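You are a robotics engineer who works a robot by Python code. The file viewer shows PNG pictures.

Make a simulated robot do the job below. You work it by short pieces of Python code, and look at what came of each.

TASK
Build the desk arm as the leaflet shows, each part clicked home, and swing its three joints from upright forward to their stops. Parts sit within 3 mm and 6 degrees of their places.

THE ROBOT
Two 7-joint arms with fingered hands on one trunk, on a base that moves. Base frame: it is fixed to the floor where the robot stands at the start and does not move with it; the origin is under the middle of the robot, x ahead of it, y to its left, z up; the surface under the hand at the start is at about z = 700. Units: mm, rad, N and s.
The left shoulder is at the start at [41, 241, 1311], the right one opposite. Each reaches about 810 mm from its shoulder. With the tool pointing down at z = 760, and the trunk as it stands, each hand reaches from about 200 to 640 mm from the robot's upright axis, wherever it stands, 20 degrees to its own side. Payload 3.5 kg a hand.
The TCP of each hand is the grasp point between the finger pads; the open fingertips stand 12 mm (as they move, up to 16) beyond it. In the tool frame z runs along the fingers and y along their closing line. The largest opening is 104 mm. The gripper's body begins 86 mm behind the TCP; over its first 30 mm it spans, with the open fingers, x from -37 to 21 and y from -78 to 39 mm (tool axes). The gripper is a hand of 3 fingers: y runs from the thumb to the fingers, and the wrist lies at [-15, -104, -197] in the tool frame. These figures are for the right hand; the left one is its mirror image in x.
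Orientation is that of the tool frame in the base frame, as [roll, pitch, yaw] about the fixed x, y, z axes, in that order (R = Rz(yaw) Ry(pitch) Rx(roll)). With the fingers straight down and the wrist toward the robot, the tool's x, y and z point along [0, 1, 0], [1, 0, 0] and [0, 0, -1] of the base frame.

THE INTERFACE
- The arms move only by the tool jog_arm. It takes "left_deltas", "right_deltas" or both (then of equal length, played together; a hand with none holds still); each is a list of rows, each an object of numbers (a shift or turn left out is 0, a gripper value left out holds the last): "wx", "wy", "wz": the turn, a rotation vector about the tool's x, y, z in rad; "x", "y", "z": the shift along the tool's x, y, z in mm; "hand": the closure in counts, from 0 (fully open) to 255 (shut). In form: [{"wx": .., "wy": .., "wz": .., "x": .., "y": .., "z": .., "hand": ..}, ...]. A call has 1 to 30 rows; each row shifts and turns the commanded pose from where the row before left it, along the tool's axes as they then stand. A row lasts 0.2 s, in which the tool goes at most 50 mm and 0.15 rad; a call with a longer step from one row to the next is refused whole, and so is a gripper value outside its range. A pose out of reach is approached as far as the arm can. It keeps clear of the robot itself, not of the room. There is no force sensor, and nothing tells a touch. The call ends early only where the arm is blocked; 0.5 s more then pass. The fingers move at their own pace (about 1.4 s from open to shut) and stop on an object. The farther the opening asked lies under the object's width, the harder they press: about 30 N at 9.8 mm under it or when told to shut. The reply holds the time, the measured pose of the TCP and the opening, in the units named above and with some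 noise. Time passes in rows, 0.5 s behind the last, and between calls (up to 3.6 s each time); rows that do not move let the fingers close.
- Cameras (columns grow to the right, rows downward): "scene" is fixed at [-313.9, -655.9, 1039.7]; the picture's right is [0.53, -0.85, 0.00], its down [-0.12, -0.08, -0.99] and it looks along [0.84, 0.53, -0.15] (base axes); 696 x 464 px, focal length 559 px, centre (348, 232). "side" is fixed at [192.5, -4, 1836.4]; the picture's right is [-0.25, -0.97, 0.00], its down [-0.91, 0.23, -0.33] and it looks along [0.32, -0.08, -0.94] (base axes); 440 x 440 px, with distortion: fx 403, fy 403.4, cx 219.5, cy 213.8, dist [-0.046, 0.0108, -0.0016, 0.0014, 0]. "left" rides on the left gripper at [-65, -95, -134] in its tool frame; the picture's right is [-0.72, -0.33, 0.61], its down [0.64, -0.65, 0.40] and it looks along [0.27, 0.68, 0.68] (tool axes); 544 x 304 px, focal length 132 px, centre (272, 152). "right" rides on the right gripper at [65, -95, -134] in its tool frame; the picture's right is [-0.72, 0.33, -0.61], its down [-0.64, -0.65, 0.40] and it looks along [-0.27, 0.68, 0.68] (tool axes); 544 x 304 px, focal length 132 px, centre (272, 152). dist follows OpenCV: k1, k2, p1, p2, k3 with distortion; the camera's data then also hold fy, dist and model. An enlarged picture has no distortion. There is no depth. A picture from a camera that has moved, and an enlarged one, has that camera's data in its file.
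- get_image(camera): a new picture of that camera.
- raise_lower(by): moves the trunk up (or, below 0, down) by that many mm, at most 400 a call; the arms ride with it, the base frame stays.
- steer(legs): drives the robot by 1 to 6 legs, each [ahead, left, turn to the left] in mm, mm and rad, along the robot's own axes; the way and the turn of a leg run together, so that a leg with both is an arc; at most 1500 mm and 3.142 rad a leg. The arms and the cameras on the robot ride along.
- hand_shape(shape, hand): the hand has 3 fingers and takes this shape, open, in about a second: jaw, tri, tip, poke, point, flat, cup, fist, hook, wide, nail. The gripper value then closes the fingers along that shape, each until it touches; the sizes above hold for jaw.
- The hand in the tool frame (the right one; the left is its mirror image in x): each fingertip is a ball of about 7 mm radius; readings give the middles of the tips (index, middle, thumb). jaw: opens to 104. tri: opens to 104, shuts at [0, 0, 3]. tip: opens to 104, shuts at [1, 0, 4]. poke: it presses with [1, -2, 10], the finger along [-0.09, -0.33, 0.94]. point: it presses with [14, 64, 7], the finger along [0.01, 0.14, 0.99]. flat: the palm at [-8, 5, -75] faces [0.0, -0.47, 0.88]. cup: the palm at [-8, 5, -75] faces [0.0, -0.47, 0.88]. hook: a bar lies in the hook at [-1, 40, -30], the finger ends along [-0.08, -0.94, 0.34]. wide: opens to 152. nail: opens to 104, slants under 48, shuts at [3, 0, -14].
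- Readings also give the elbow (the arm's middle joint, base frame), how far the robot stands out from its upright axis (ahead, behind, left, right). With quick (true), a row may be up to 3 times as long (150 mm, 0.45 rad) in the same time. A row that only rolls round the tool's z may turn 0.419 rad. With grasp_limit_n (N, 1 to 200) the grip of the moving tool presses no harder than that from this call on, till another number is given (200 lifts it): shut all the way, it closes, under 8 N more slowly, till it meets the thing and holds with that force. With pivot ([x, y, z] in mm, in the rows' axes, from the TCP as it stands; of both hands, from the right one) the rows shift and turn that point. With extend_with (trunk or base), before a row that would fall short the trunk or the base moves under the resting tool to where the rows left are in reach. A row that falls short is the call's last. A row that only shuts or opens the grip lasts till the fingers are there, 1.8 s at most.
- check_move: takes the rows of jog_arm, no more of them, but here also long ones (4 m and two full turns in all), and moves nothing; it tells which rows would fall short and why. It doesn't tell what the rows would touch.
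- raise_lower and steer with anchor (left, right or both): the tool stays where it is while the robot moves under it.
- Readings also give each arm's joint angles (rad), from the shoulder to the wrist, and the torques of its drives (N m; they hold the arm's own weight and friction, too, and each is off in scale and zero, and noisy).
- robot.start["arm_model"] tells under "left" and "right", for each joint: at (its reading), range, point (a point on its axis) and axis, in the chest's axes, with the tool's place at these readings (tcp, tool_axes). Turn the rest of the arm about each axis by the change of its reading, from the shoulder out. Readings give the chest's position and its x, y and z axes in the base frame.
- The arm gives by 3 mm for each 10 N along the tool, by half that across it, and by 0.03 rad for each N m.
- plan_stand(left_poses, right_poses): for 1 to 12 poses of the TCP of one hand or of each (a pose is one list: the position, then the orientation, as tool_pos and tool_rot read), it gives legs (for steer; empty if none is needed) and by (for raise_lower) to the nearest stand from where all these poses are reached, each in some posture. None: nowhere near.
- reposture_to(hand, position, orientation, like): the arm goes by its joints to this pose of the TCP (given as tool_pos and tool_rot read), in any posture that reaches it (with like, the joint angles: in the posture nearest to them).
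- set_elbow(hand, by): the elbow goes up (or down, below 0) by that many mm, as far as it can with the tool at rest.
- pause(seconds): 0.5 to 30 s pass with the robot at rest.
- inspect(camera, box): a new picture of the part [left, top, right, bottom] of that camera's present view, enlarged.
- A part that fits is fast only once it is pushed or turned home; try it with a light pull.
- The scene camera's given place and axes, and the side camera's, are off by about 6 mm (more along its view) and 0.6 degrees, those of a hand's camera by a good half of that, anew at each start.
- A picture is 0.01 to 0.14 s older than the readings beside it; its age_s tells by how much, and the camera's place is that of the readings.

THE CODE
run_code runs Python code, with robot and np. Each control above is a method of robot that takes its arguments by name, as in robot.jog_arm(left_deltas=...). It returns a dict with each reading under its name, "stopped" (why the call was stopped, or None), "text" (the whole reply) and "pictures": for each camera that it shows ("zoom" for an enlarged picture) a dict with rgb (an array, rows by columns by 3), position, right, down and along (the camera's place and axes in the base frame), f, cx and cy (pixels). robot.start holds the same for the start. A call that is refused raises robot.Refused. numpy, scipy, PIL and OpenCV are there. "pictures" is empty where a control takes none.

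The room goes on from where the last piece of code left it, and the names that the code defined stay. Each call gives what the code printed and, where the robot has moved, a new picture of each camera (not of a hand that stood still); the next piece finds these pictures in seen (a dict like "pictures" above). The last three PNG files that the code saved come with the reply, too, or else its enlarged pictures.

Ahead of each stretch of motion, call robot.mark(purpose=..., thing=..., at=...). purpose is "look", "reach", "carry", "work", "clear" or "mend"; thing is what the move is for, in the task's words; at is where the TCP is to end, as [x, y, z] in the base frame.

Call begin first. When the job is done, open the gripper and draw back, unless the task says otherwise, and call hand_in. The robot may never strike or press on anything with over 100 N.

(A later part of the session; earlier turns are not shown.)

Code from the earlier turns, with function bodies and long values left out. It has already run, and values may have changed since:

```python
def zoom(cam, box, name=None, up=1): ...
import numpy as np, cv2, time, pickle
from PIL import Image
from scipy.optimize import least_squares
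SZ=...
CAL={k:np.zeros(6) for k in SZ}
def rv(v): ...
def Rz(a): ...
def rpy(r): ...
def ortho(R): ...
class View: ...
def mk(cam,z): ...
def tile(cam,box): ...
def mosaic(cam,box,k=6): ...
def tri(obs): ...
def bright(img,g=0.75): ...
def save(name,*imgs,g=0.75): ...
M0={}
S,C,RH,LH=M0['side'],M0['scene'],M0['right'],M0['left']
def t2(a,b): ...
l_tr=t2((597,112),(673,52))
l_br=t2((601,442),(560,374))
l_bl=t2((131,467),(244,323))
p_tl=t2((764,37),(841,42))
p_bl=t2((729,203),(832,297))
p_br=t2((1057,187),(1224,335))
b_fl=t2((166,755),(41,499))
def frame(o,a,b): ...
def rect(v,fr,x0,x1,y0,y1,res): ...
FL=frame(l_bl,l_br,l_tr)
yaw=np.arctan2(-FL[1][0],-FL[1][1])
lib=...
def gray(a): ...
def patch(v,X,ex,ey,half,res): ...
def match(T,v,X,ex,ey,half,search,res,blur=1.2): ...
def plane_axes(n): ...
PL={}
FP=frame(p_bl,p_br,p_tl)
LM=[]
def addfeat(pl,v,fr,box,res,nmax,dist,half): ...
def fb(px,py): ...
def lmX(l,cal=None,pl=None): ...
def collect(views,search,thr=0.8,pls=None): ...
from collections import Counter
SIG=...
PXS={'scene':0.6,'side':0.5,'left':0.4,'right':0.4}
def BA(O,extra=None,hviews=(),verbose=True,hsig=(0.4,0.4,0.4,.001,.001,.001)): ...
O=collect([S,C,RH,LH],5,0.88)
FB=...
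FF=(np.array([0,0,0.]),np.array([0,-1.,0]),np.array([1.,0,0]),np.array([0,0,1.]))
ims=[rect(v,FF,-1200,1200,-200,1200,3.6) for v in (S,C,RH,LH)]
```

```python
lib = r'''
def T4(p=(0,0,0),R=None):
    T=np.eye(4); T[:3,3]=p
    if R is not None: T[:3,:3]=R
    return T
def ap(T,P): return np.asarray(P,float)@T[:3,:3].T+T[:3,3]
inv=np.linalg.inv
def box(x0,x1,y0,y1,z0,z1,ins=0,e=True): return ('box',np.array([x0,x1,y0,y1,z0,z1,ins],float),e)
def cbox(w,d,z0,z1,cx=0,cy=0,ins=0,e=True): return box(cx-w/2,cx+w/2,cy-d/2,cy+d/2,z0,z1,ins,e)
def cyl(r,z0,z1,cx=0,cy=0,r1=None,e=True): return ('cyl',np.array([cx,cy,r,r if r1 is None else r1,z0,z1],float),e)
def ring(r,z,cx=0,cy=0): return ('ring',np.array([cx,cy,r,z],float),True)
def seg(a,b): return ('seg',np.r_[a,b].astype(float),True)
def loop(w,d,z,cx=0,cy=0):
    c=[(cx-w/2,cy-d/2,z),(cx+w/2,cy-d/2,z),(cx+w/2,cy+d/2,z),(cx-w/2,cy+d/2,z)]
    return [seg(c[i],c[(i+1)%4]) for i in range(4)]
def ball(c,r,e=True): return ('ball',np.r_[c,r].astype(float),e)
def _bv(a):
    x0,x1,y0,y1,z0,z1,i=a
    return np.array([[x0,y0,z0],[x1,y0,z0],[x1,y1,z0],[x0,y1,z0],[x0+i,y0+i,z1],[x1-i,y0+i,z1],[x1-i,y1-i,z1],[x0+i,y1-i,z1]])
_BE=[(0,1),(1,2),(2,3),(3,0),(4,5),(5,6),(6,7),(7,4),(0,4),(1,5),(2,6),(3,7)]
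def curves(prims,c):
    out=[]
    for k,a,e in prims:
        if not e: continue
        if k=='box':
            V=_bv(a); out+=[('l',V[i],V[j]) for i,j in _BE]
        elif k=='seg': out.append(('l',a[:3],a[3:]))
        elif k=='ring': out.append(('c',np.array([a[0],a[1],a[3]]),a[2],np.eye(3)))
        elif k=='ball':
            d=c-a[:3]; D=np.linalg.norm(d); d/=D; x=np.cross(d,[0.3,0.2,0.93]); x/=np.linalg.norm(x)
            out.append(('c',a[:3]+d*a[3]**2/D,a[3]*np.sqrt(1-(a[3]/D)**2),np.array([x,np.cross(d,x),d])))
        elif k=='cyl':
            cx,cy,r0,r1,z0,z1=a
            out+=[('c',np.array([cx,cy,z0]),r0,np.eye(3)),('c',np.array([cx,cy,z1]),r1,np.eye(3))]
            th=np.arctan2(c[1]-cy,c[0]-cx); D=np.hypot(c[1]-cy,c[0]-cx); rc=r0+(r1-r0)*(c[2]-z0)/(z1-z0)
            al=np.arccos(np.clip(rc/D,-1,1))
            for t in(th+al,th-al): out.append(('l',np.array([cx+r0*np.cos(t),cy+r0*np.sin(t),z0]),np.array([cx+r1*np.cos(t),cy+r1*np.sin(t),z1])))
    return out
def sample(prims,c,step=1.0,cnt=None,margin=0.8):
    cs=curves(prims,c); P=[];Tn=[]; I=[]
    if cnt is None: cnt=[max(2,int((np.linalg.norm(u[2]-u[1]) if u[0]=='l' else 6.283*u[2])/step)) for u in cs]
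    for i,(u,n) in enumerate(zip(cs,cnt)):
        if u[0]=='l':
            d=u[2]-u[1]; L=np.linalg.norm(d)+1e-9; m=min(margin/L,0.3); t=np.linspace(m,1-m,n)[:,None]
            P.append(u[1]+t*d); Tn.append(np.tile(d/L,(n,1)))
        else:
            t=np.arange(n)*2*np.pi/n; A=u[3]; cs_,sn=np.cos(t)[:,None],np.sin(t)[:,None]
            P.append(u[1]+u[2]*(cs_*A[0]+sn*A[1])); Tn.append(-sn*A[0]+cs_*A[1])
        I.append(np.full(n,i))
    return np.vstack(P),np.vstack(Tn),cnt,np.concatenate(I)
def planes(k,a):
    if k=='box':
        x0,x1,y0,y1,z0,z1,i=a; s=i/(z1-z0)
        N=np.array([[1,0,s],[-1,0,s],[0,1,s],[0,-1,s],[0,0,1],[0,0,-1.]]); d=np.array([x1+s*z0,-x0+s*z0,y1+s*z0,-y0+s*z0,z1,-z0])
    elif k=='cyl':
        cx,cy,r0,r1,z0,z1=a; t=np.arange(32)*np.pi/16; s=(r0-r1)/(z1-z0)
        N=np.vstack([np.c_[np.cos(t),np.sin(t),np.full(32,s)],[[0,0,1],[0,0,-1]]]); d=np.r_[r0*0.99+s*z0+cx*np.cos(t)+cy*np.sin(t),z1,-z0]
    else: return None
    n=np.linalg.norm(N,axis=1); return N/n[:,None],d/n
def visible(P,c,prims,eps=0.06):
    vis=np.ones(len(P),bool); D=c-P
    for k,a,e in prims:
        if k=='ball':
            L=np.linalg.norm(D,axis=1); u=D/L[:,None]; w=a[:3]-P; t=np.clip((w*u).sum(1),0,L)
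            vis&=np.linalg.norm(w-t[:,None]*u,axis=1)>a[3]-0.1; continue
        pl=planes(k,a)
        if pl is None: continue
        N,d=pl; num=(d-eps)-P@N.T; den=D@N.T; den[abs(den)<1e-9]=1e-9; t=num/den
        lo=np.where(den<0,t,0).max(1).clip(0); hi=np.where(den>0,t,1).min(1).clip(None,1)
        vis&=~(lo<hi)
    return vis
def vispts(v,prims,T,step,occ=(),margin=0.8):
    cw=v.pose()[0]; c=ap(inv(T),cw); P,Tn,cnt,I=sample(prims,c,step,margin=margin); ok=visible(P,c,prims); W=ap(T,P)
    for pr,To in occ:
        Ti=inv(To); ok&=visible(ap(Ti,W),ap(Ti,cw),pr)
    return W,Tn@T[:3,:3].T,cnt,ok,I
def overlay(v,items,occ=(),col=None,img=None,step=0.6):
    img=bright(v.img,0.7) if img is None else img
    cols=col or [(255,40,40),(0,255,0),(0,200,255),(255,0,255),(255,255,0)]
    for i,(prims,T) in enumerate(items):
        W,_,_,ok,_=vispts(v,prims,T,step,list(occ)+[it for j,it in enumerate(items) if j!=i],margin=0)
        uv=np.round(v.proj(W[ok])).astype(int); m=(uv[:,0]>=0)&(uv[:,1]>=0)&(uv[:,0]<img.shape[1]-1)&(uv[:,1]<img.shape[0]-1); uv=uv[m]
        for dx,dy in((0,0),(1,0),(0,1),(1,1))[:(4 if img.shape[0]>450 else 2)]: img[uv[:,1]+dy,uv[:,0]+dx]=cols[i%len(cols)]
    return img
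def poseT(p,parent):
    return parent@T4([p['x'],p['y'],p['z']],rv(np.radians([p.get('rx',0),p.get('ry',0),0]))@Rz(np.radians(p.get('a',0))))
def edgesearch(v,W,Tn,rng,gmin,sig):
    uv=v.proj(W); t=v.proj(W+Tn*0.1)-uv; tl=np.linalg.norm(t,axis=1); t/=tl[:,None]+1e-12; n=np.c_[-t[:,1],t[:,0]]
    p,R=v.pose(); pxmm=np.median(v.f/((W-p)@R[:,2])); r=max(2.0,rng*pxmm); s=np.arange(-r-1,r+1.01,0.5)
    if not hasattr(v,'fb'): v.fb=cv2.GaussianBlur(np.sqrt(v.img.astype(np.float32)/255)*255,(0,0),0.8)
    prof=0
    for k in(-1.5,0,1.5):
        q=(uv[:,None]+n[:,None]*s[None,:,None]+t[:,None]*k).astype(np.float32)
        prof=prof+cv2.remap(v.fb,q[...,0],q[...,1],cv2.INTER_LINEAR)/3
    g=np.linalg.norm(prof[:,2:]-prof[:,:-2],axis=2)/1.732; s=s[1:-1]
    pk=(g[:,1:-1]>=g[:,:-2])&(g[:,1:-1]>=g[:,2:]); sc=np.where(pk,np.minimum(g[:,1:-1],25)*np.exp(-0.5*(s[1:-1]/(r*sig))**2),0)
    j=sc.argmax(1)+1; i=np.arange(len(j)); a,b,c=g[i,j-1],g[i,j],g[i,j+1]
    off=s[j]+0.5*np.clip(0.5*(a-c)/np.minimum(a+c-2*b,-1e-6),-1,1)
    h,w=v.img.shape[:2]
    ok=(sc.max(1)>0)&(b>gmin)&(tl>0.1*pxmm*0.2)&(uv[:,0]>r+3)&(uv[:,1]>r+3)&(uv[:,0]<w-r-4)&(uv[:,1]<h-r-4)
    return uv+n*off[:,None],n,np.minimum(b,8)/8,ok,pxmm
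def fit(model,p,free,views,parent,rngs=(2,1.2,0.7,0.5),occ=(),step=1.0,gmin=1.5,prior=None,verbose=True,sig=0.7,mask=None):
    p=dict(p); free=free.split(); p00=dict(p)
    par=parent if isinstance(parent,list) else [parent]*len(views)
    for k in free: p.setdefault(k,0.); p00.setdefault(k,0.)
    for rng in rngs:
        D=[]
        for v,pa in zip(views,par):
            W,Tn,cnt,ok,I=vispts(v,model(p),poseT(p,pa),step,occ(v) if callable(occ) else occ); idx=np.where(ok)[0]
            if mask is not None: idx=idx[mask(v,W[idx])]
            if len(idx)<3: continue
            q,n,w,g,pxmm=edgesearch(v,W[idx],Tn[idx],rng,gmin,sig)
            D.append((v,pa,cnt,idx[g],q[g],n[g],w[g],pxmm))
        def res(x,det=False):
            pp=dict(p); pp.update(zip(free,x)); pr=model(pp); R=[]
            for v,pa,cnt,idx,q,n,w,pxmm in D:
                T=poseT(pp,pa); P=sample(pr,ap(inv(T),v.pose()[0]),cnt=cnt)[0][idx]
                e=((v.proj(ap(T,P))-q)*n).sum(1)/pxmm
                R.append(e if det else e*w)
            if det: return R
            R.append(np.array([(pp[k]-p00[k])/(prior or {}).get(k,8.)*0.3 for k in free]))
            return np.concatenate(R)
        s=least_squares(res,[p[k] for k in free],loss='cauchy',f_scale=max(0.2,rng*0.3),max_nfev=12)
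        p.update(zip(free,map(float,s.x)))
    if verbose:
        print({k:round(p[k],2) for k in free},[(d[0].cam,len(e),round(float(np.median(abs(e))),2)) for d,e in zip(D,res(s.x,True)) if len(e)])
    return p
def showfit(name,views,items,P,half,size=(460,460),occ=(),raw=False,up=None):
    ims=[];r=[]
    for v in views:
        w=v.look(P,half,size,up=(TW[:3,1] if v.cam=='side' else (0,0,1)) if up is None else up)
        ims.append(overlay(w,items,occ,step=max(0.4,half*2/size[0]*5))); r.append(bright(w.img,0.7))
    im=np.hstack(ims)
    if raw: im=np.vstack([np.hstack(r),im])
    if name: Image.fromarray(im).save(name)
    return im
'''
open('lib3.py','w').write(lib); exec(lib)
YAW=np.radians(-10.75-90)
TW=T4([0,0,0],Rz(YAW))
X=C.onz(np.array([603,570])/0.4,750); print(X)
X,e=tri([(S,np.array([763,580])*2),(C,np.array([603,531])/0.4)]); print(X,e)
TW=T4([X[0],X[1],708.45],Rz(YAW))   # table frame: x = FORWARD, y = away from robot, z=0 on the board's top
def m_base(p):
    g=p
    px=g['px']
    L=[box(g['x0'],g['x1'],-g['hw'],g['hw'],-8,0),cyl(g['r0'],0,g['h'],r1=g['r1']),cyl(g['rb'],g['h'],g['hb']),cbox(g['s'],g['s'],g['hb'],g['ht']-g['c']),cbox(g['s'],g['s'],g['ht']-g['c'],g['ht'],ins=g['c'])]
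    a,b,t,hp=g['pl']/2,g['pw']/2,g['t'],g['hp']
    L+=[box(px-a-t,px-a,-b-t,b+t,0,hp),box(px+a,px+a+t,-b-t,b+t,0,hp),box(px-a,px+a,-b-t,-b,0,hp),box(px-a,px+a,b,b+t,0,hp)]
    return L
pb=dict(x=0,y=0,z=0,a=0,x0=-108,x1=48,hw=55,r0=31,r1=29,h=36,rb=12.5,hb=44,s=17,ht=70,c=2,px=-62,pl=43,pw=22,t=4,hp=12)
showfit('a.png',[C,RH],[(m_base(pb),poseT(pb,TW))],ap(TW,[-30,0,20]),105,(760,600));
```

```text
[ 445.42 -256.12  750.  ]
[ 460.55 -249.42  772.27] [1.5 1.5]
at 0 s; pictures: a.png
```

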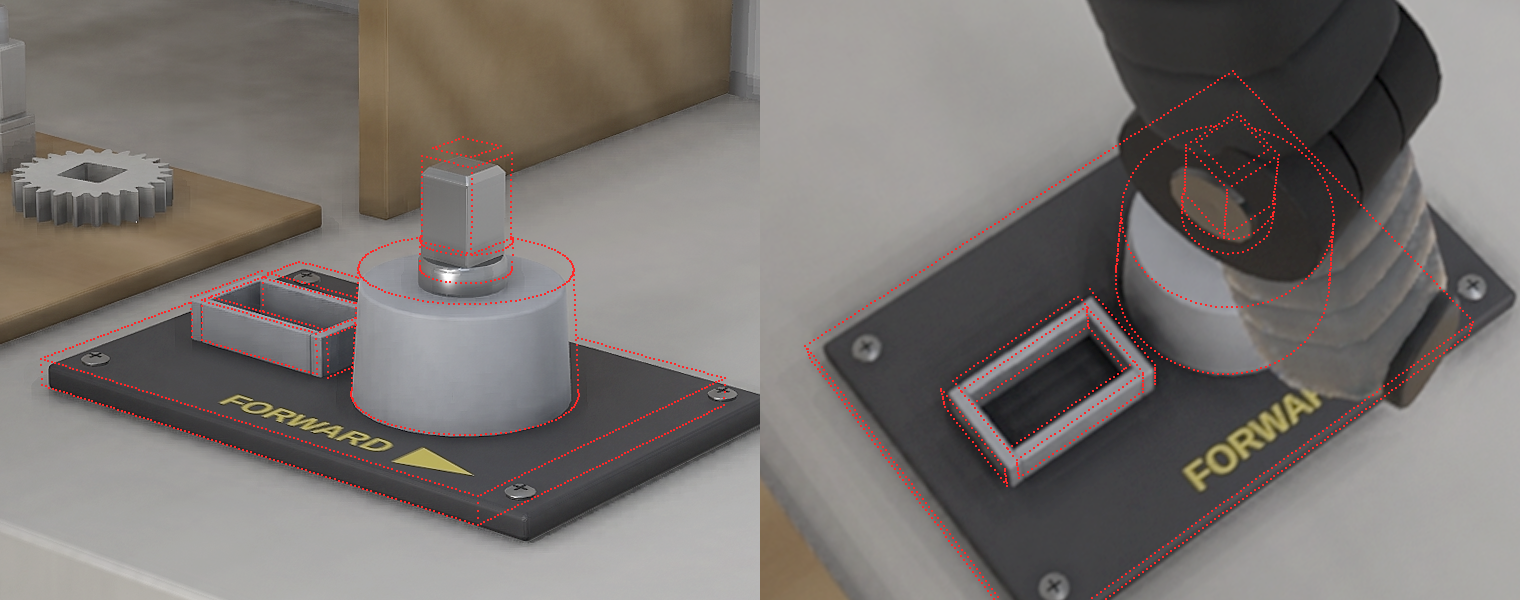

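```python
TI=inv(TW)
def mk_(v,W):
    L=ap(TI,W)
    if v.cam=='right': return (L[:,0]<-33)|((L[:,0]>55)&(L[:,1]<-40))
    if v.cam=='side': return (L[:,0]>0)&(L[:,1]>-10)|(L[:,0]>55)
    return np.ones(len(L),bool)
pb.update(x0=-103,x1=64,h=31,hb=39,ht=65,r0=30,r1=28,s=16,rb=12,pl=41,pw=21,t=3.5,px=-61,x=-0.5,y=-0.5)
pb=fit(m_base,pb,'x y a x0 x1 hw r0 r1 h rb hb s ht px pl pw t hp',[C,RH,LH,S],TW,rngs=(4,3,2,1.2,0.8,0.6),mask=mk_)
showfit('a.png',[C,RH,LH],[(m_base(pb),poseT(pb,TW))],ap(TW,[-20,0,20]),100,(520,420));
showfit('b.png',[C,S,LH],[(m_base(pb),poseT(pb,TW))],ap(TW,[0,0,48]),35,(460,460));
```

```text
{'x': 0.38, 'y': -1.8, 'a': 0.03, 'x0': -104.2, 'x1': 64.18, 'hw': 53.91, 'r0': 30.12, 'r1': 27.94, 'h': 31.65, 'rb': 11.02, 'hb': 40.21, 's': 16.15, 'ht': 65.07, 'px': -62.49, 'pl': 40.93, 'pw': 20.97, 't': 4.04, 'hp': 11.5} [('scene', 1654, 0.09), ('right', 1003, 0.27), ('left', 1331, 0.08), ('side', 330, 0.14)]
at 0 s; pictures: a.png, b.png
```

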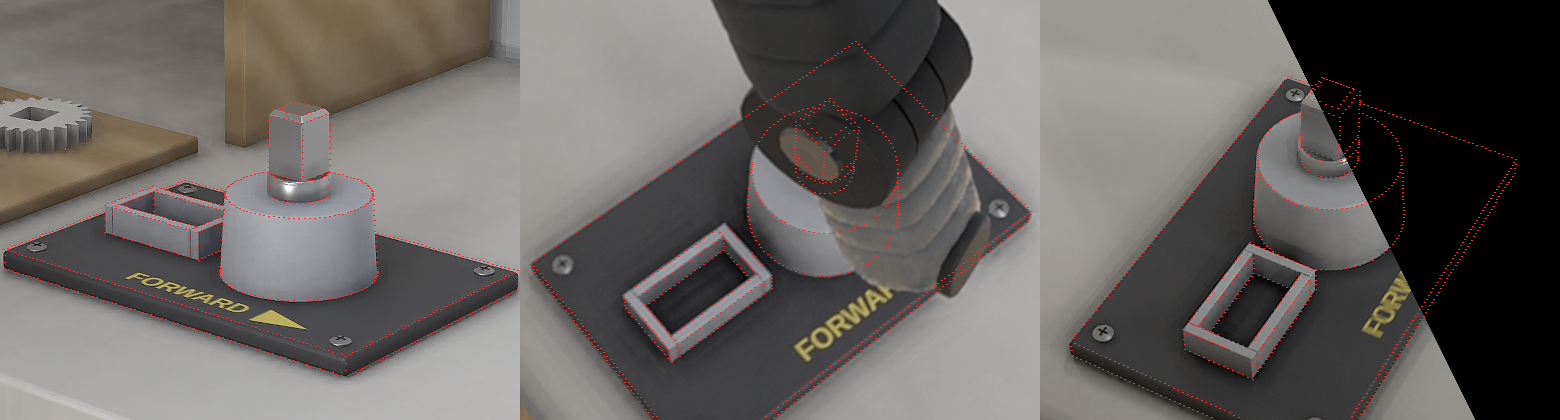

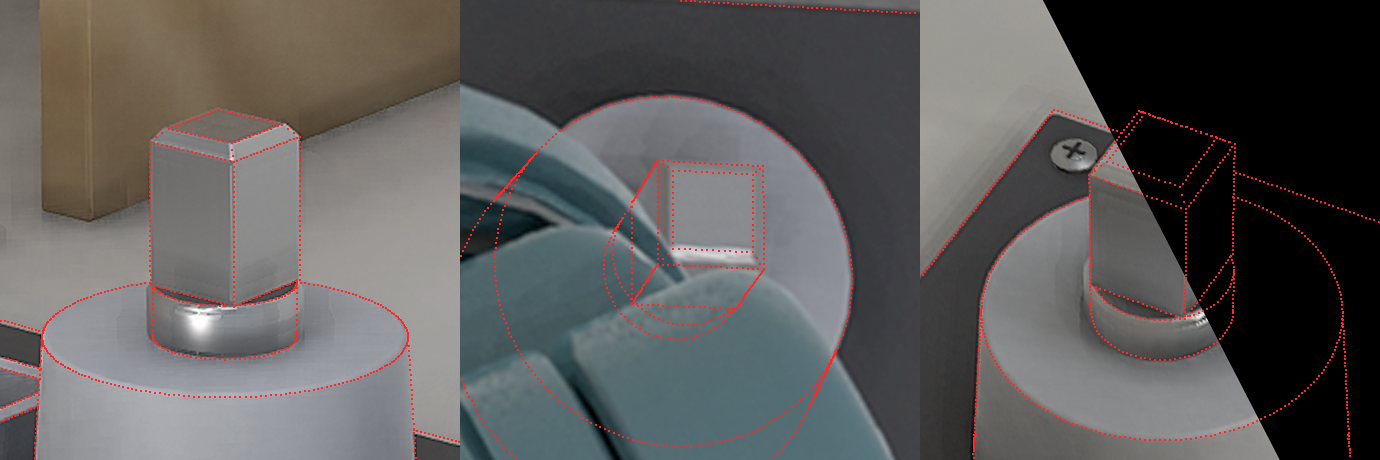

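```python
TW=poseT(pb,TW); TI=inv(TW); pb.update(x=0,y=0,a=0,rb=12,h=32,hb=40,s=16,ht=65,pl=41,pw=21,t=4,hp=12,px=-62.5)
def sxy(px,py,z): return ap(TI,S.onz(np.array([px,py])*2+.5,TW[2,3]+z))[:2]
def m_servo(p):  # box w (x) by d (y) by h; shaft end is +y
    L=[cbox(p['w'],p['d'],0,p['h'])]
    return L
def m_servoA(p):
    return [cbox(p['w'],p['d'],0,p['h']),cyl(p['rs'],p['h']+1,p['h']+p['hs'],cx=p['sx'])]
def m_clip(p):  # open along y
    w,d,h,t=p['w'],p['d'],p['h'],p['t']
    return [box(-w/2,w/2,-d/2,d/2,h-t,h),box(-w/2,-w/2+t,-d/2,d/2,0,h-t),box(w/2-t,w/2,-d/2,d/2,0,h-t)]
def m_bear(p): return [cyl(p['r'],0,p['h']),ring(p['ri'],p['h']),ring(p['r2'],p['h']),ring(p['r3'],p['h'])]
def m_wheel(p): return [cyl(p['r'],0,p['h']),ring(p['ri'],p['h']),ring(p['r2'],p['h'])]
def teeth(n,r0,r1,ph,z,wt=0.16,wr=0.36):
    L=[]
    for i in range(n):
        a=np.radians(ph)+2*np.pi*i/n; d=2*np.pi/n
        for s in(-1,1): L.append(seg((r0*np.cos(a+s*wr*d),r0*np.sin(a+s*wr*d),z),(r1*np.cos(a+s*wt*d),r1*np.sin(a+s*wt*d),z)))
    return L
def m_gw(p): return [cyl(p['r0'],0,p['h'],e=False)]+loop(p['s'],p['s'],p['h'])+teeth(int(p['n']),p['r0'],p['r1'],p['ph'],p['h'],p['wt'],p['wr'])
def m_gg(p): return [cyl(p['r0'],0,p['h'],e=False),cyl(p['rh'],p['h'],p['hh'])]+teeth(int(p['n']),p['r0'],p['r1'],p['ph'],p['h'],p['wt'],p['wr'])
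def m_fing(p): return [cbox(p['w0'],p['d0'],0,p['h0']),cbox(p['w1'],p['d1'],p['h0'],p['h1']),cyl(p['r'],p['h1'],p['h2'])]
PT={}
def add(n,m,px,py,zz,a,**k):
    x,y=sxy(px,py,zz); PT[n]=[m,dict(x=x,y=y,z=0,a=a,**k)]
add('bear',m_bear,251,660,8,0,r=22,h=8,ri=12.5,r2=15.5,r3=19)
add('wh1',m_wheel,313,643,12,0,r=13,h=12,ri=3.5,r2=7)
add('wh2',m_wheel,215,724,12,0,r=13,h=12,ri=3.5,r2=7)
add('sA',m_servoA,307,697,36,-67,w=40,d=20,h=36,rs=3,hs=8,sx=10)
add('sB',m_servo,437,689,40,-98,w=20,d=36,h=40)
add('b1',m_servo,548,636,30,37,w=14,d=28,h=30)
add('b2',m_servo,579,688,30,-3,w=14,d=28,h=30)
add('cB',m_clip,533,696,22,-22,w=27,d=30,h=22,t=3)
add('c1',m_clip,390,653,16,87,w=20,d=22,h=16,t=3)
add('c2',m_clip,185,659,16,57,w=20,d=22,h=16,t=3)
add('gg',m_gg,464,599,18,0,r0=27,r1=31,n=30,ph=0,h=8,rh=10,hh=18,wt=.1,wr=.36)
add('gw',m_gw,546,552,10,8,r0=22,r1=26,n=24,ph=0,h=10,s=17,wt=.1,wr=.36)
add('f1',m_fing,436,532,50,0,w0=16,d0=16,h0=16,w1=13,d1=13,h1=40,r=3,h2=52)
add('f2',m_fing,488,530,50,0,w0=16,d0=16,h0=16,w1=13,d1=13,h1=40,r=3,h2=52)
def item(n): return (PT[n][0](PT[n][1]),poseT(PT[n][1],TW))
def grid(name,names,views,half=38,size=(250,250),zc=15):
    cols=[np.vstack([showfit(None,[v],[item(n)],ap(item(n)[1],[0,0,zc]),half,size) for v in views]) for n in names]
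    Image.fromarray(np.hstack(cols)).save(name)
grid('a.png',['bear','wh1','sA','sB','b1','b2'],[S,C,RH])
grid('b.png',['cB','c1','c2','gg','gw','f1'],[S,C,RH])
```

```text
Traceback (most recent call last):
  File "code13", line 36, in <module>
    add('gg',m_gg,464,599,18,0,r0=27,r1=31,n=30,ph=0,h=8,rh=10,hh=18,wt=.1,wr=.36)
    ~~~^^^^^^^^^^^^^^^^^^^^^^^^^^^^^^^^^^^^^^^^^^^^^^^^^^^^^^^^^^^^^^^^^^^^^^^^^^^
TypeError: add() got multiple values for argument 'n'
at 0 s; pictures: none, as the robot has not moved
```

```python
def add(nm,m,px,py,zz,a,**k):
    x,y=sxy(px,py,zz); PT[nm]=[m,dict(x=x,y=y,z=0,a=a,**k)]
add('gg',m_gg,464,599,18,0,r0=27,r1=31,n=30,ph=0,h=8,rh=10,hh=18,wt=.1,wr=.36)
add('gw',m_gw,546,552,10,8,r0=22,r1=26,n=24,ph=0,h=10,s=17,wt=.1,wr=.36)
add('f1',m_fing,436,532,50,0,w0=16,d0=16,h0=16,w1=13,d1=13,h1=40,r=3,h2=52)
add('f2',m_fing,488,530,50,0,w0=16,d0=16,h0=16,w1=13,d1=13,h1=40,r=3,h2=52)
def item(n): return (PT[n][0](PT[n][1]),poseT(PT[n][1],TW))
def grid(name,names,views,half=38,size=(250,250),zc=15):
    cols=[np.vstack([showfit(None,[v],[item(n)],ap(item(n)[1],[0,0,zc]),half,size) for v in views]) for n in names]
    Image.fromarray(np.hstack(cols)).save(name)
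grid('a.png',['bear','wh1','sA','sB','b1','b2'],[S,C,RH])
grid('b.png',['cB','c1','c2','gg','gw','f1'],[S,C,RH])
```

```text
at 0 s; pictures: a.png, b.png
```

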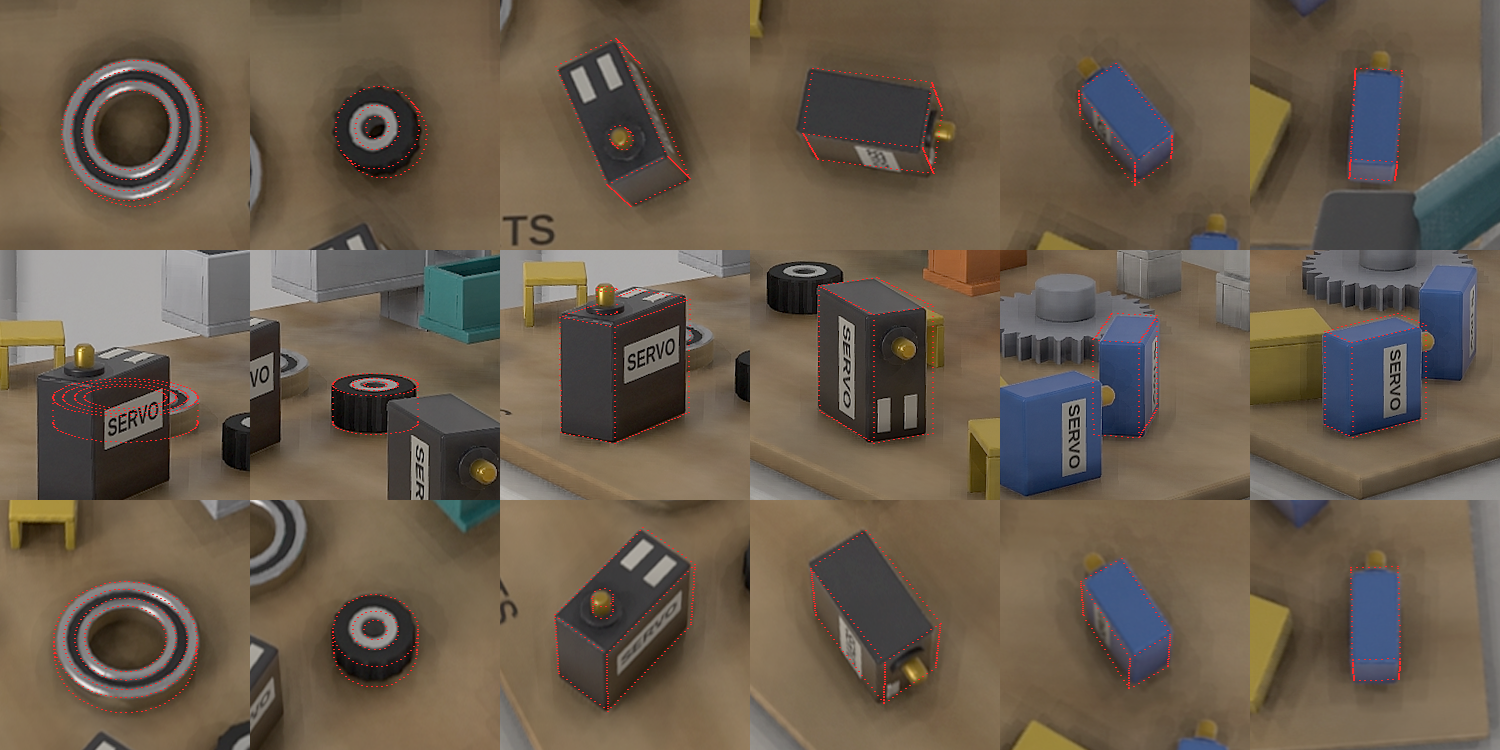

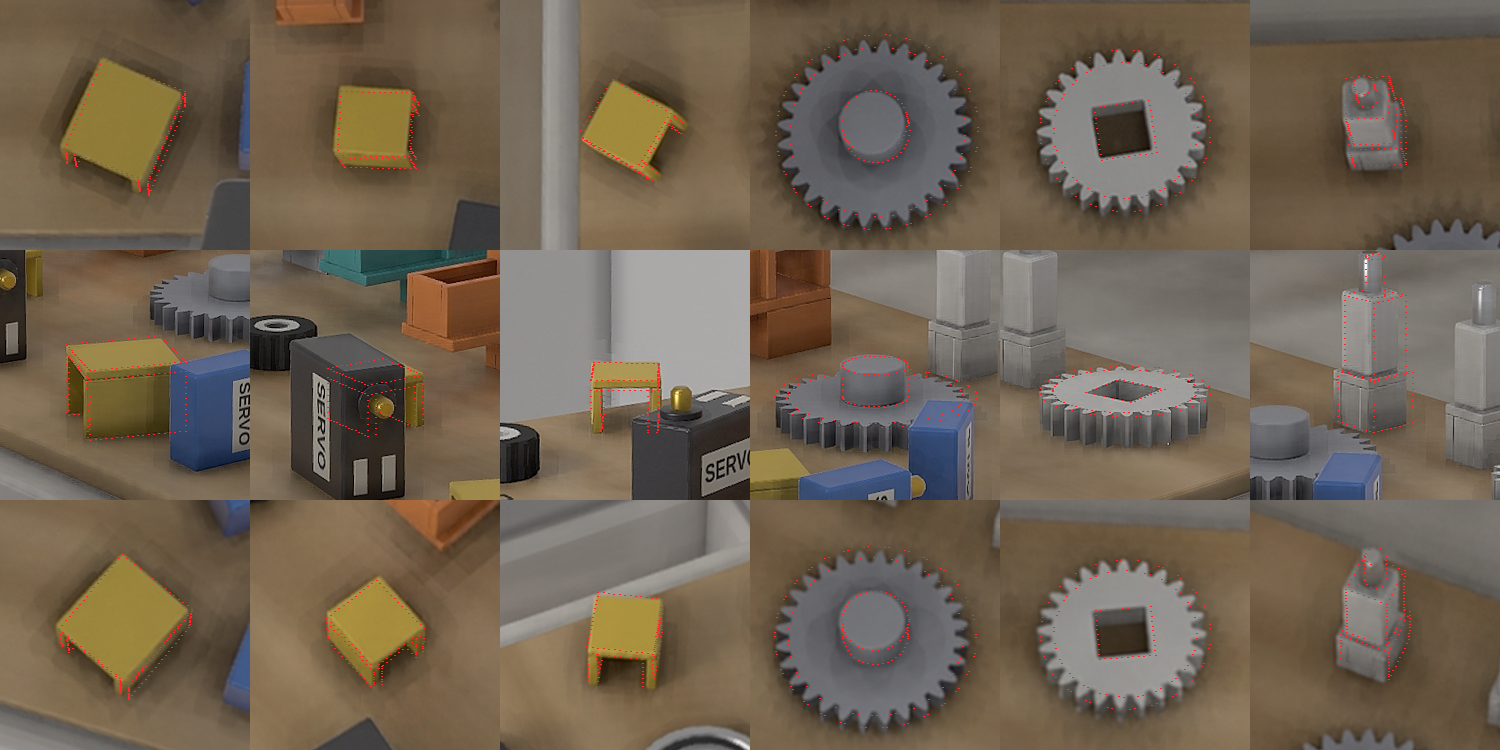

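```python
V4=[S,C,RH,LH]
def others(n): return [item(k) for k in PT if k!=n]
def rf(n,free,views=V4,**k):
    print(n,end=' '); PT[n][1]=fit(PT[n][0],PT[n][1],free,views,TW,occ=others(n),**k)
for n in('sA',): rf(n,'x y a w d h sx rs hs')
for n in('sB','b1','b2'): rf(n,'x y a w d h')
for n in('cB','c1','c2'): rf(n,'x y a w d h t')
rf('bear','x y r h ri r2 r3')
for n in('wh1','wh2'): rf(n,'x y r h ri r2')
for n in('f1','f2'): PT[n][1].update(w1=12,d1=12,x=PT[n][1]['x']-1); rf(n,'x y a w0 d0 h0 w1 d1 h1 r h2')
PT['gw'][1]=fit(lambda p:[cyl(22,0,p['h'],e=False)]+loop(p['s'],p['s'],p['h']),PT['gw'][1],'x y a s h',V4,TW)
PT['gg'][1]=fit(lambda p:[cyl(27,0,p['h'],e=False),cyl(p['rh'],p['h'],p['hh'])],PT['gg'][1],'x y rh h hh',V4,TW)
def polar(v,T,z,r0,r1,n=720):
    t=np.arange(n)*2*np.pi/n; r=np.arange(r0,r1,0.2)
    P=np.stack([r[:,None]*np.cos(t),r[:,None]*np.sin(t),np.full((len(r),n),z)],-1); uv=v.proj(ap(T,P)).astype(np.float32)
    return cv2.remap(v.img,uv[...,0],uv[...,1],cv2.INTER_CUBIC)
for n in('gw','gg'):
    p=PT[n][1]; im=polar(S,item(n)[1],p['h'],p['r1']-4,p['r1']-2); F=np.fft.rfft(im[...,2].mean(0)); k=np.abs(F[10:]).argmax()+10
    p['n']=int(k); p['ph']=float(-np.degrees(np.angle(F[k]))/k); p['r0']-=1; p['r1']-=1.5; print(n,k,p['ph'])
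    rf(n,'x y ph wt wr h',rngs=(1,0.7,0.5),step=0.5)
grid('b.png',['cB','c1','b1','gg','gw','f1'],[S,C,LH])
```

```text
sA {'x': -420.59, 'y': -76.61, 'a': -66.68, 'w': 38.98, 'd': 19.03, 'h': 37.69, 'sx': 9.82, 'rs': 2.82, 'hs': 7.05} [('side', 314, 0.33), ('scene', 309, 0.13), ('right', 319, 0.21), ('left', 320, 0.2)]
sB {'x': -303.63, 'y': -76.84, 'a': -100.69, 'w': 18.91, 'd': 36.9, 'h': 39.69} [('side', 231, 0.28), ('scene', 279, 0.17), ('right', 238, 0.26), ('left', 279, 0.2)]
b1 {'x': -198.42, 'y': -28.79, 'a': 38.25, 'w': 13.57, 'd': 27.77, 'h': 29.09} [('side', 185, 0.22), ('scene', 184, 0.22), ('right', 204, 0.24), ('left', 185, 0.12)]
b2 {'x': -173.45, 'y': -81.91, 'a': -4.22, 'w': 13.81, 'd': 27.25, 'h': 29.85} [('side', 131, 0.15), ('scene', 199, 0.16), ('right', 156, 0.2), ('left', 197, 0.16)]
cB {'x': -217.18, 'y': -83.52, 'a': -24.58, 'w': 26.56, 'd': 30.14, 'h': 20.98, 't': 2.77} [('side', 255, 0.13), ('scene', 288, 0.09), ('right', 334, 0.13), ('left', 306, 0.09)]
c1 {'x': -348.86, 'y': -33.18, 'a': 84.55, 'w': 20.36, 'd': 22.25, 'h': 16.53, 't': 2.2} [('side', 249, 0.15), ('scene', 68, 0.08), ('right', 257, 0.23), ('left', 255, 0.2)]
c2 {'x': -538.73, 'y': -29.08, 'a': 59.87, 'w': 20.67, 'd': 21.76, 'h': 16.56, 't': 2.9} [('side', 250, 0.22), ('scene', 244, 0.18), ('right', 254, 0.2), ('left', 246, 0.16)]
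bear {'x': -480.14, 'y': -30.58, 'r': 21.81, 'h': 7.27, 'ri': 12.2, 'r2': 15.27, 'r3': 18.5} [('side', 508, 0.1), ('scene', 117, 0.17), ('right', 496, 0.19), ('left', 498, 0.12)]
wh1 {'x': -422.42, 'y': -18.96, 'r': 12.47, 'h': 11.65, 'ri': 3.71, 'r2': 7.33} [('side', 211, 0.16), ('scene', 187, 0.13), ('right', 210, 0.17), ('left', 210, 0.17)]
wh2 {'x': -511.37, 'y': -90.44, 'r': 12.52, 'h': 11.68, 'ri': 3.71, 'r2': 7.35} [('side', 208, 0.19), ('scene', 174, 0.1), ('right', 210, 0.22), ('left', 208, 0.18)]
f1 {'x': -300.0, 'y': 70.3, 'a': 0.23, 'w0': 15.83, 'd0': 15.69, 'h0': 16.7, 'w1': 12.72, 'd1': 11.49, 'h1': 41.7, 'r': 3.45, 'h2': 52.22} [('side', 294, 0.18), ('scene', 281, 0.12), ('right', 298, 0.16), ('left', 293, 0.11)]
f2 {'x': -249.98, 'y': 70.27, 'a': 0.13, 'w0': 15.9, 'd0': 15.59, 'h0': 16.71, 'w1': 12.95, 'd1': 11.13, 'h1': 41.63, 'r': 2.48, 'h2': 53.56} [('side', 300, 0.16), ('scene', 270, 0.12), ('right', 287, 0.21), ('left', 280, 0.16)]
{'x': -198.0, 'y': 59.58, 'a': 9.5, 's': 16.42, 'h': 9.6} [('side', 64, 0.04), ('scene', 64, 0.06), ('right', 64, 0.11), ('left', 64, 0.11)]
{'x': -278.02, 'y': 13.48, 'rh': 9.85, 'h': 7.69, 'hh': 18.34} [('side', 109, 0.08), ('scene', 114, 0.09), ('right', 110, 0.11), ('left', 113, 0.1)]
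gw 24 -7.377128491830038
gw {'x': -197.96, 'y': 59.54, 'ph': -7.4, 'wt': 0.2, 'wr': 0.42, 'h': 9.62} [('side', 464, 0.06), ('scene', 464, 0.05), ('right', 464, 0.09), ('left', 464, 0.06)]
gg 28 -6.307612621037632
gg {'x': -278.05, 'y': 13.56, 'ph': -6.28, 'wt': 0.13, 'wr': 0.37, 'h': 7.68} [('side', 611, 0.05), ('scene', 519, 0.05), ('right', 611, 0.08), ('left', 619, 0.06)]
at 0 s; pictures: b.png
```

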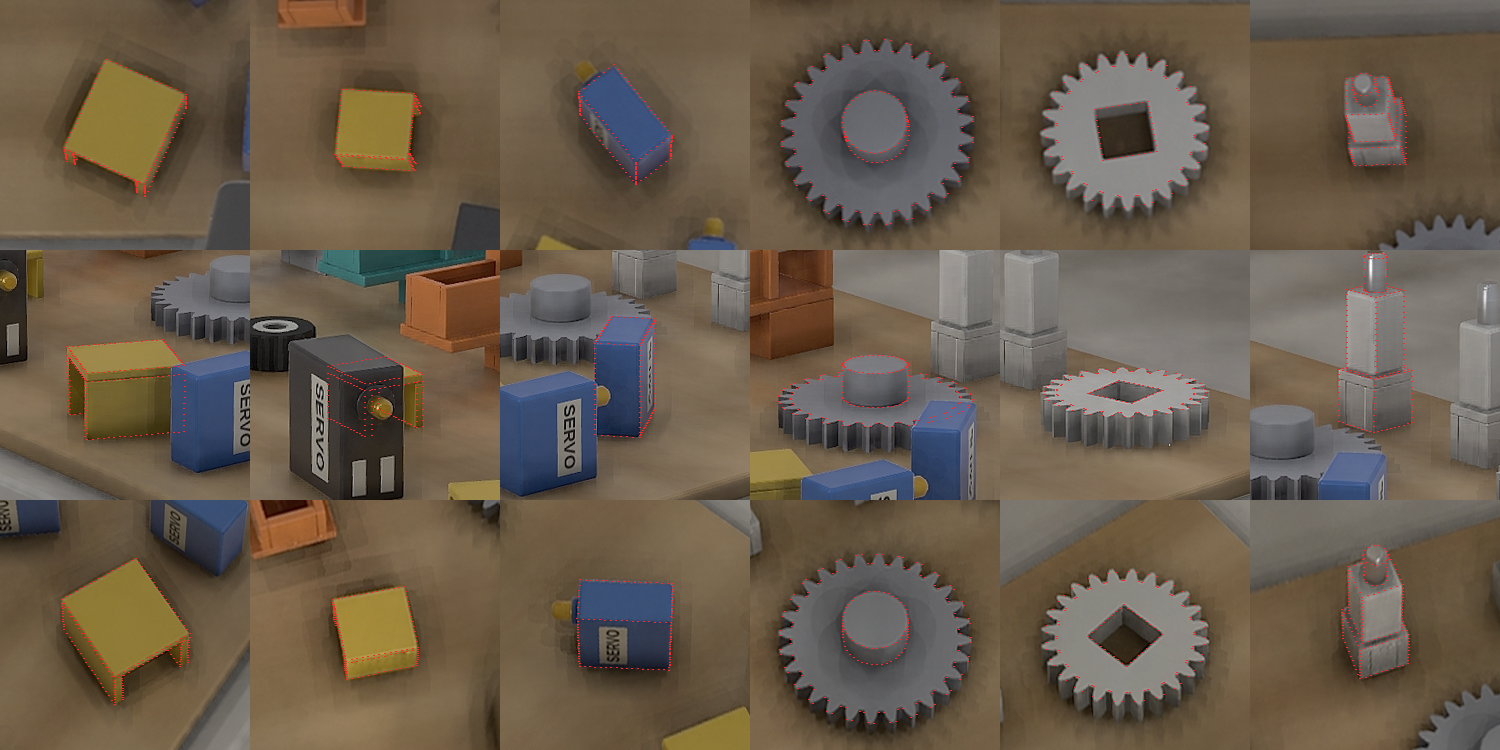

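```python
def m_link(p):
    g=p; a,t=g['pw']/2,g['t']; zf=g['zf']; y0,y1=g['py0'],g['py1']   # pocket inside from y0 (front) to y1
    L=[cbox(g['sw'],g['sd'],0,zf-3),box(-g['fw']/2,g['fw']/2,y0-t,g['fy'],zf-3,zf),
       box(-a-t,-a,y0-t,y1,zf,g['zp']),box(a,a+t,y0-t,y1,zf,g['zp']),box(-a,a,y0-t,y0,zf,g['zp']),
       box(g['qi'],g['qo'],y1,y1+g['qt'],zf,g['zq']),box(-g['qo'],-g['qi'],y1,y1+g['qt'],zf,g['zq']),
       box(-g['qo'],g['qo'],g['fy']-g['qt'],g['fy'],zf,g['zq']),
       cbox(g['lw'],g['ld'],g['zj'],g['zc']-g['tc'],cy=g['ly'])]
    if g['kind']<3:
        L+=[cbox(g['cw'],g['cd'],g['zc']-g['tc'],g['zc'],cy=g['ly']),cbox(g['s'],g['s'],g['zc'],g['zt']-g['c'],cy=g['ly']),cbox(g['s'],g['s'],g['zt']-g['c'],g['zt'],cy=g['ly'],ins=g['c'])]
    else:
        L+=[box(-g['cw']/2,g['cw']/2,g['by0'],g['by1'],g['zc']-g['tc'],g['zc']),cbox(g['kw'],g['kd'],g['zc'],g['zk'],cy=(g['y1']+g['y2'])/2)]
        for y in(g['y1'],g['y2']): L+=[cbox(g['s'],g['s'],g['zc'],g['zt']-g['c'],cy=y),cbox(g['s'],g['s'],g['zt']-g['c'],g['zt'],cy=y,ins=g['c'])]
    return L
def t2l(a,b):
    X,e=tri([(S,np.array(a)*2+.5),(C,np.array(b)/0.4+.75)]); X=ap(TI,X); print(X,e); return X
g1=t2l((182,516),(232,330)); g2=t2l((267,523),(278,367)); g3=t2l((361,555),(312,402)); g4=t2l((361,499),(355,394))
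com=dict(z=0,a=0,t=3,qt=4,ly=0,c=2,tc=3)
PT['L1']=[m_link,dict(com,kind=1,x=g1[0],y=g1[1],sw=24,sd=24,zf=22,fw=28,fy=15,pw=21,py0=-54,py1=-15,zp=44,qi=5,qo=14,zq=62,lw=18,ld=18,zj=52,zc=g1[2]-14,cw=24,cd=24,s=16,zt=g1[2])]
PT['L2']=[m_link,dict(com,kind=2,x=g2[0],y=g2[1],sw=24,sd=24,zf=18,fw=24,fy=15,pw=15,py0=-44,py1=-15,zp=34,qi=5,qo=12,zq=48,lw=18,ld=18,zj=40,zc=g2[2]-14,cw=24,cd=24,s=16,zt=g2[2])]
PT['L3']=[m_link,dict(com,kind=3,x=g3[0],y=g3[1],sw=24,sd=24,zf=18,fw=24,fy=15,pw=15,py0=-44,py1=-15,zp=34,qi=5,qo=12,zq=48,lw=18,ld=18,zj=40,zc=g3[2]-12,tc=8,cw=18,by0=-9,by1=55,kw=12,kd=20,zk=g3[2]-2,y1=0,y2=g4[1]-g3[1],s=8,zt=g3[2])]
def lshow(name,n,zc,half,views=None,raw=False):
    showfit(name,views or [C,RH,LH],[item(n)],ap(item(n)[1],[0,-12,zc]),half,(500,680),raw=raw)
lshow('a.png','L1',65,58); lshow('b.png','L2',50,48); lshow('c.png','L3',42,50)
```

```text
[-510.19   67.26  139.06] [0.24 0.24]
[-442.76   68.03  111.04] [1. 1.]
[-361.38   40.19   93.55] [2.33 2.33]
[-362.36   92.85   93.03] [0.69 0.69]
at 0 s; pictures: a.png, b.png, c.png
```

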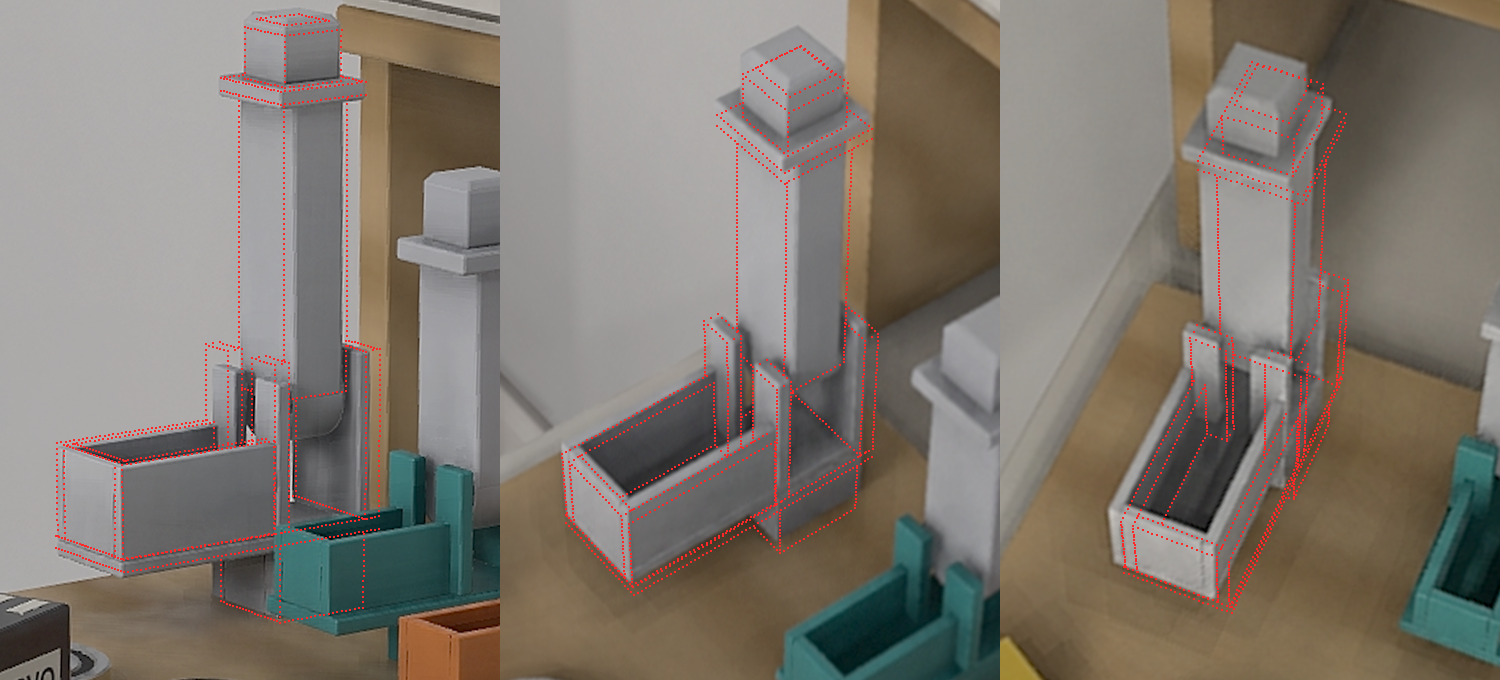

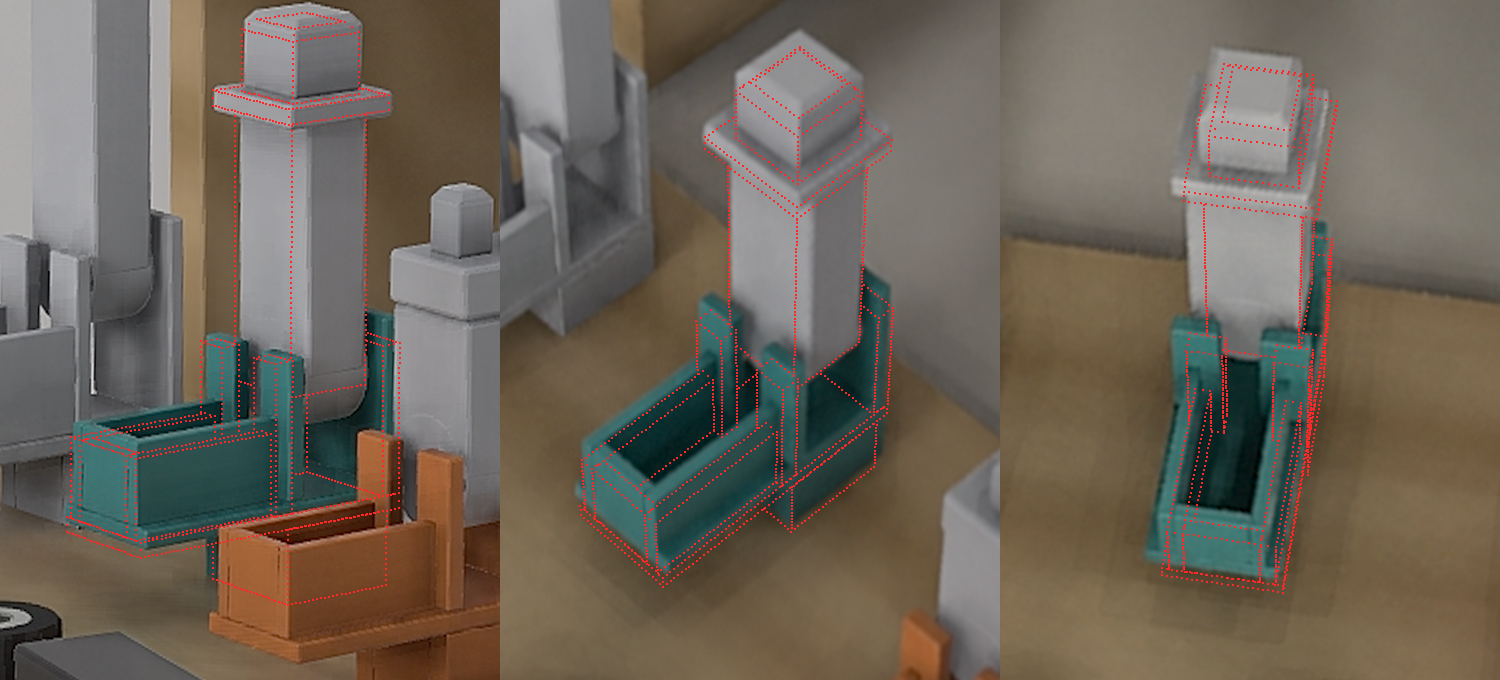

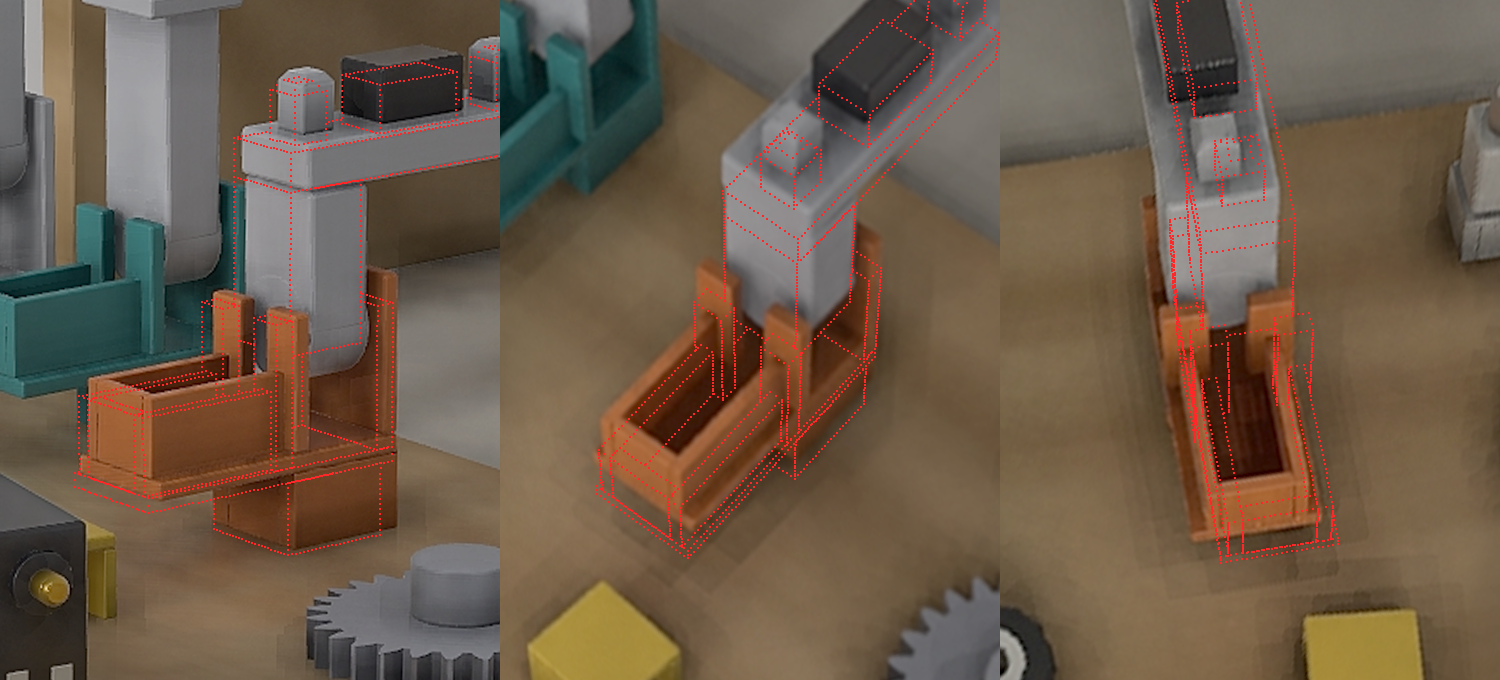

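```python
def m_link(p,part='all'):
    g=p; a,t=g['pw']/2,g['t']; zf=g['zf']; y0,y1=g['py0'],g['py1']   # pocket inside from y0 (front) to y1
    L=[box(-g['sw']/2,g['sw']/2,g['sy0'],g['fy'],0,zf-3),box(-g['fw']/2,g['fw']/2,y0-t,g['fy'],zf-3,zf),
       box(-a-t,-a,y0-t,y1,zf,g['zp']),box(a,a+t,y0-t,y1,zf,g['zp']),box(-a,a,y0-t,y0,zf,g['zp']),
       box(g['qi'],g['qo'],y1,y1+g['qt'],zf,g['zq']),box(-g['qo'],-g['qi'],y1,y1+g['qt'],zf,g['zq']),
       box(-g['qo'],g['qo'],g['fy']-g['qt'],g['fy'],zf,g['zb'])]
    U=[cbox(g['lw'],g['ld'],g['zj'],g['zc']-g['tc'],cy=g['ly'])]
    if g['kind']<3:
        U+=[cbox(g['cw'],g['cd'],g['zc']-g['tc'],g['zc'],cy=g['ly']),cbox(g['s'],g['s'],g['zc'],g['zt']-g['c'],cy=g['ly']),cbox(g['s'],g['s'],g['zt']-g['c'],g['zt'],cy=g['ly'],ins=g['c'])]
    else:
        U+=[box(-g['cw']/2,g['cw']/2,g['by0'],g['by1'],g['zc']-g['tc'],g['zc']),cbox(g['kw'],g['kd'],g['zc'],g['zk'],cy=(g['y1']+g['y2'])/2)]
        for y in(g['y1'],g['y2']): U+=[cbox(g['s'],g['s'],g['zc'],g['zt']-g['c'],cy=y),cbox(g['s'],g['s'],g['zt']-g['c'],g['zt'],cy=y,ins=g['c'])]
    return {'all':L+U,'low':L,'up':U}[part]
for n in('L1','L2','L3'): PT[n][0]=m_link
PT['L1'][1].update(x=-512,y=70,sy0=-14,sw=25,fy=14,zf=20,zq=58,zb=62,qo=12.5,py1=-13,py0=-52,lw=20,ld=16,zt=140,zc=126,tc=4,zp=43,fw=27)
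PT['L2'][1].update(x=-444,y=70,sy0=-14,sw=24,fy=14,zf=19,zq=49,zb=53,py1=-13,py0=-42,lw=20,ld=16,zt=112,zc=98,tc=4,zp=37)
PT['L3'][1].update(x=-364,y=43,sy0=-14,sw=24,fy=14,zf=19,zq=49,zb=53,py1=-13,py0=-42,lw=20,ld=16,zt=95,zc=84,tc=8,zp=37,zk=94,y2=52,by1=60)
for n in('L1','L2','L3'):
    rf(n,'x y',rngs=(2,1.5),step=2.5)
    rf(n,'x y a sw sy0 fy zf fw pw py0 py1 zp qi qo zq zb lw ld zc tc cw zt s '+('cd' if n!='L3' else 'by0 by1 y1 y2 kw kd zk'),rngs=(2,1.3,0.9,0.6),step=2)
lshow('a.png','L1',65,58,[C,LH]);  lshow('c.png','L3',42,50,[C,S,RH])
```

```text
L1 {'x': -513.13, 'y': 69.57} [('side', 521, 0.7), ('scene', 541, 0.54), ('right', 523, 0.67), ('left', 499, 0.68)]
L1 {'x': -515.06, 'y': 70.61, 'a': 0.03, 'sw': 26.79, 'sy0': -13.33, 'fy': 13.17, 'zf': 19.6, 'fw': 27.85, 'pw': 20.87, 'py0': -52.29, 'py1': -13.68, 'zp': 41.52, 'qi': 4.27, 'qo': 13.05, 'zq': 55.43, 'zb': 60.36, 'lw': 21.87, 'ld': 13.13, 'zc': 124.61, 'tc': 4.81, 'cw': 23.94, 'zt': 139.82, 's': 15.96, 'cd': 24.06} [('side', 721, 0.17), ('scene', 651, 0.17), ('right', 678, 0.2), ('left', 786, 0.26)]
L2 {'x': -444.45, 'y': 70.12} [('side', 550, 0.45), ('scene', 454, 0.44), ('right', 503, 0.42), ('left', 555, 0.49)]
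L2 {'x': -444.99, 'y': 70.45, 'a': 0.02, 'sw': 26.72, 'sy0': -13.15, 'fy': 12.87, 'zf': 18.86, 'fw': 25.78, 'pw': 14.69, 'py0': -41.59, 'py1': -13.56, 'zp': 36.07, 'qi': 4.16, 'qo': 13.22, 'zq': 47.95, 'zb': 53.02, 'lw': 21.94, 'ld': 13.35, 'zc': 97.15, 'tc': 4.66, 'cw': 24.5, 'zt': 112.28, 's': 16.02, 'cd': 23.98} [('side', 640, 0.16), ('scene', 532, 0.15), ('right', 628, 0.18), ('left', 699, 0.24)]
L3 {'x': -364.38, 'y': 43.38} [('side', 648, 0.53), ('scene', 573, 0.47), ('right', 580, 0.67), ('left', 631, 0.72)]
L3 {'x': -365.02, 'y': 45.38, 'a': 0.01, 'sw': 25.18, 'sy0': -13.66, 'fy': 13.25, 'zf': 19.39, 'fw': 25.92, 'pw': 14.77, 'py0': -44.28, 'py1': -13.53, 'zp': 36.08, 'qi': 4.15, 'qo': 13.2, 'zq': 47.97, 'zb': 52.98, 'lw': 21.95, 'ld': 13.51, 'zc': 82.1, 'tc': 1.4, 'cw': 20.24, 'zt': 94.34, 's': 7.96, 'by0': -7.43, 'by1': 57.66, 'y1': 0.14, 'y2': 49.87, 'kw': 13.44, 'kd': 20.63, 'zk': 94.0} [('side', 835, 0.19), ('scene', 751, 0.13), ('right', 771, 0.29), ('left', 839, 0.2)]
at 0 s; pictures: a.png, c.png
```

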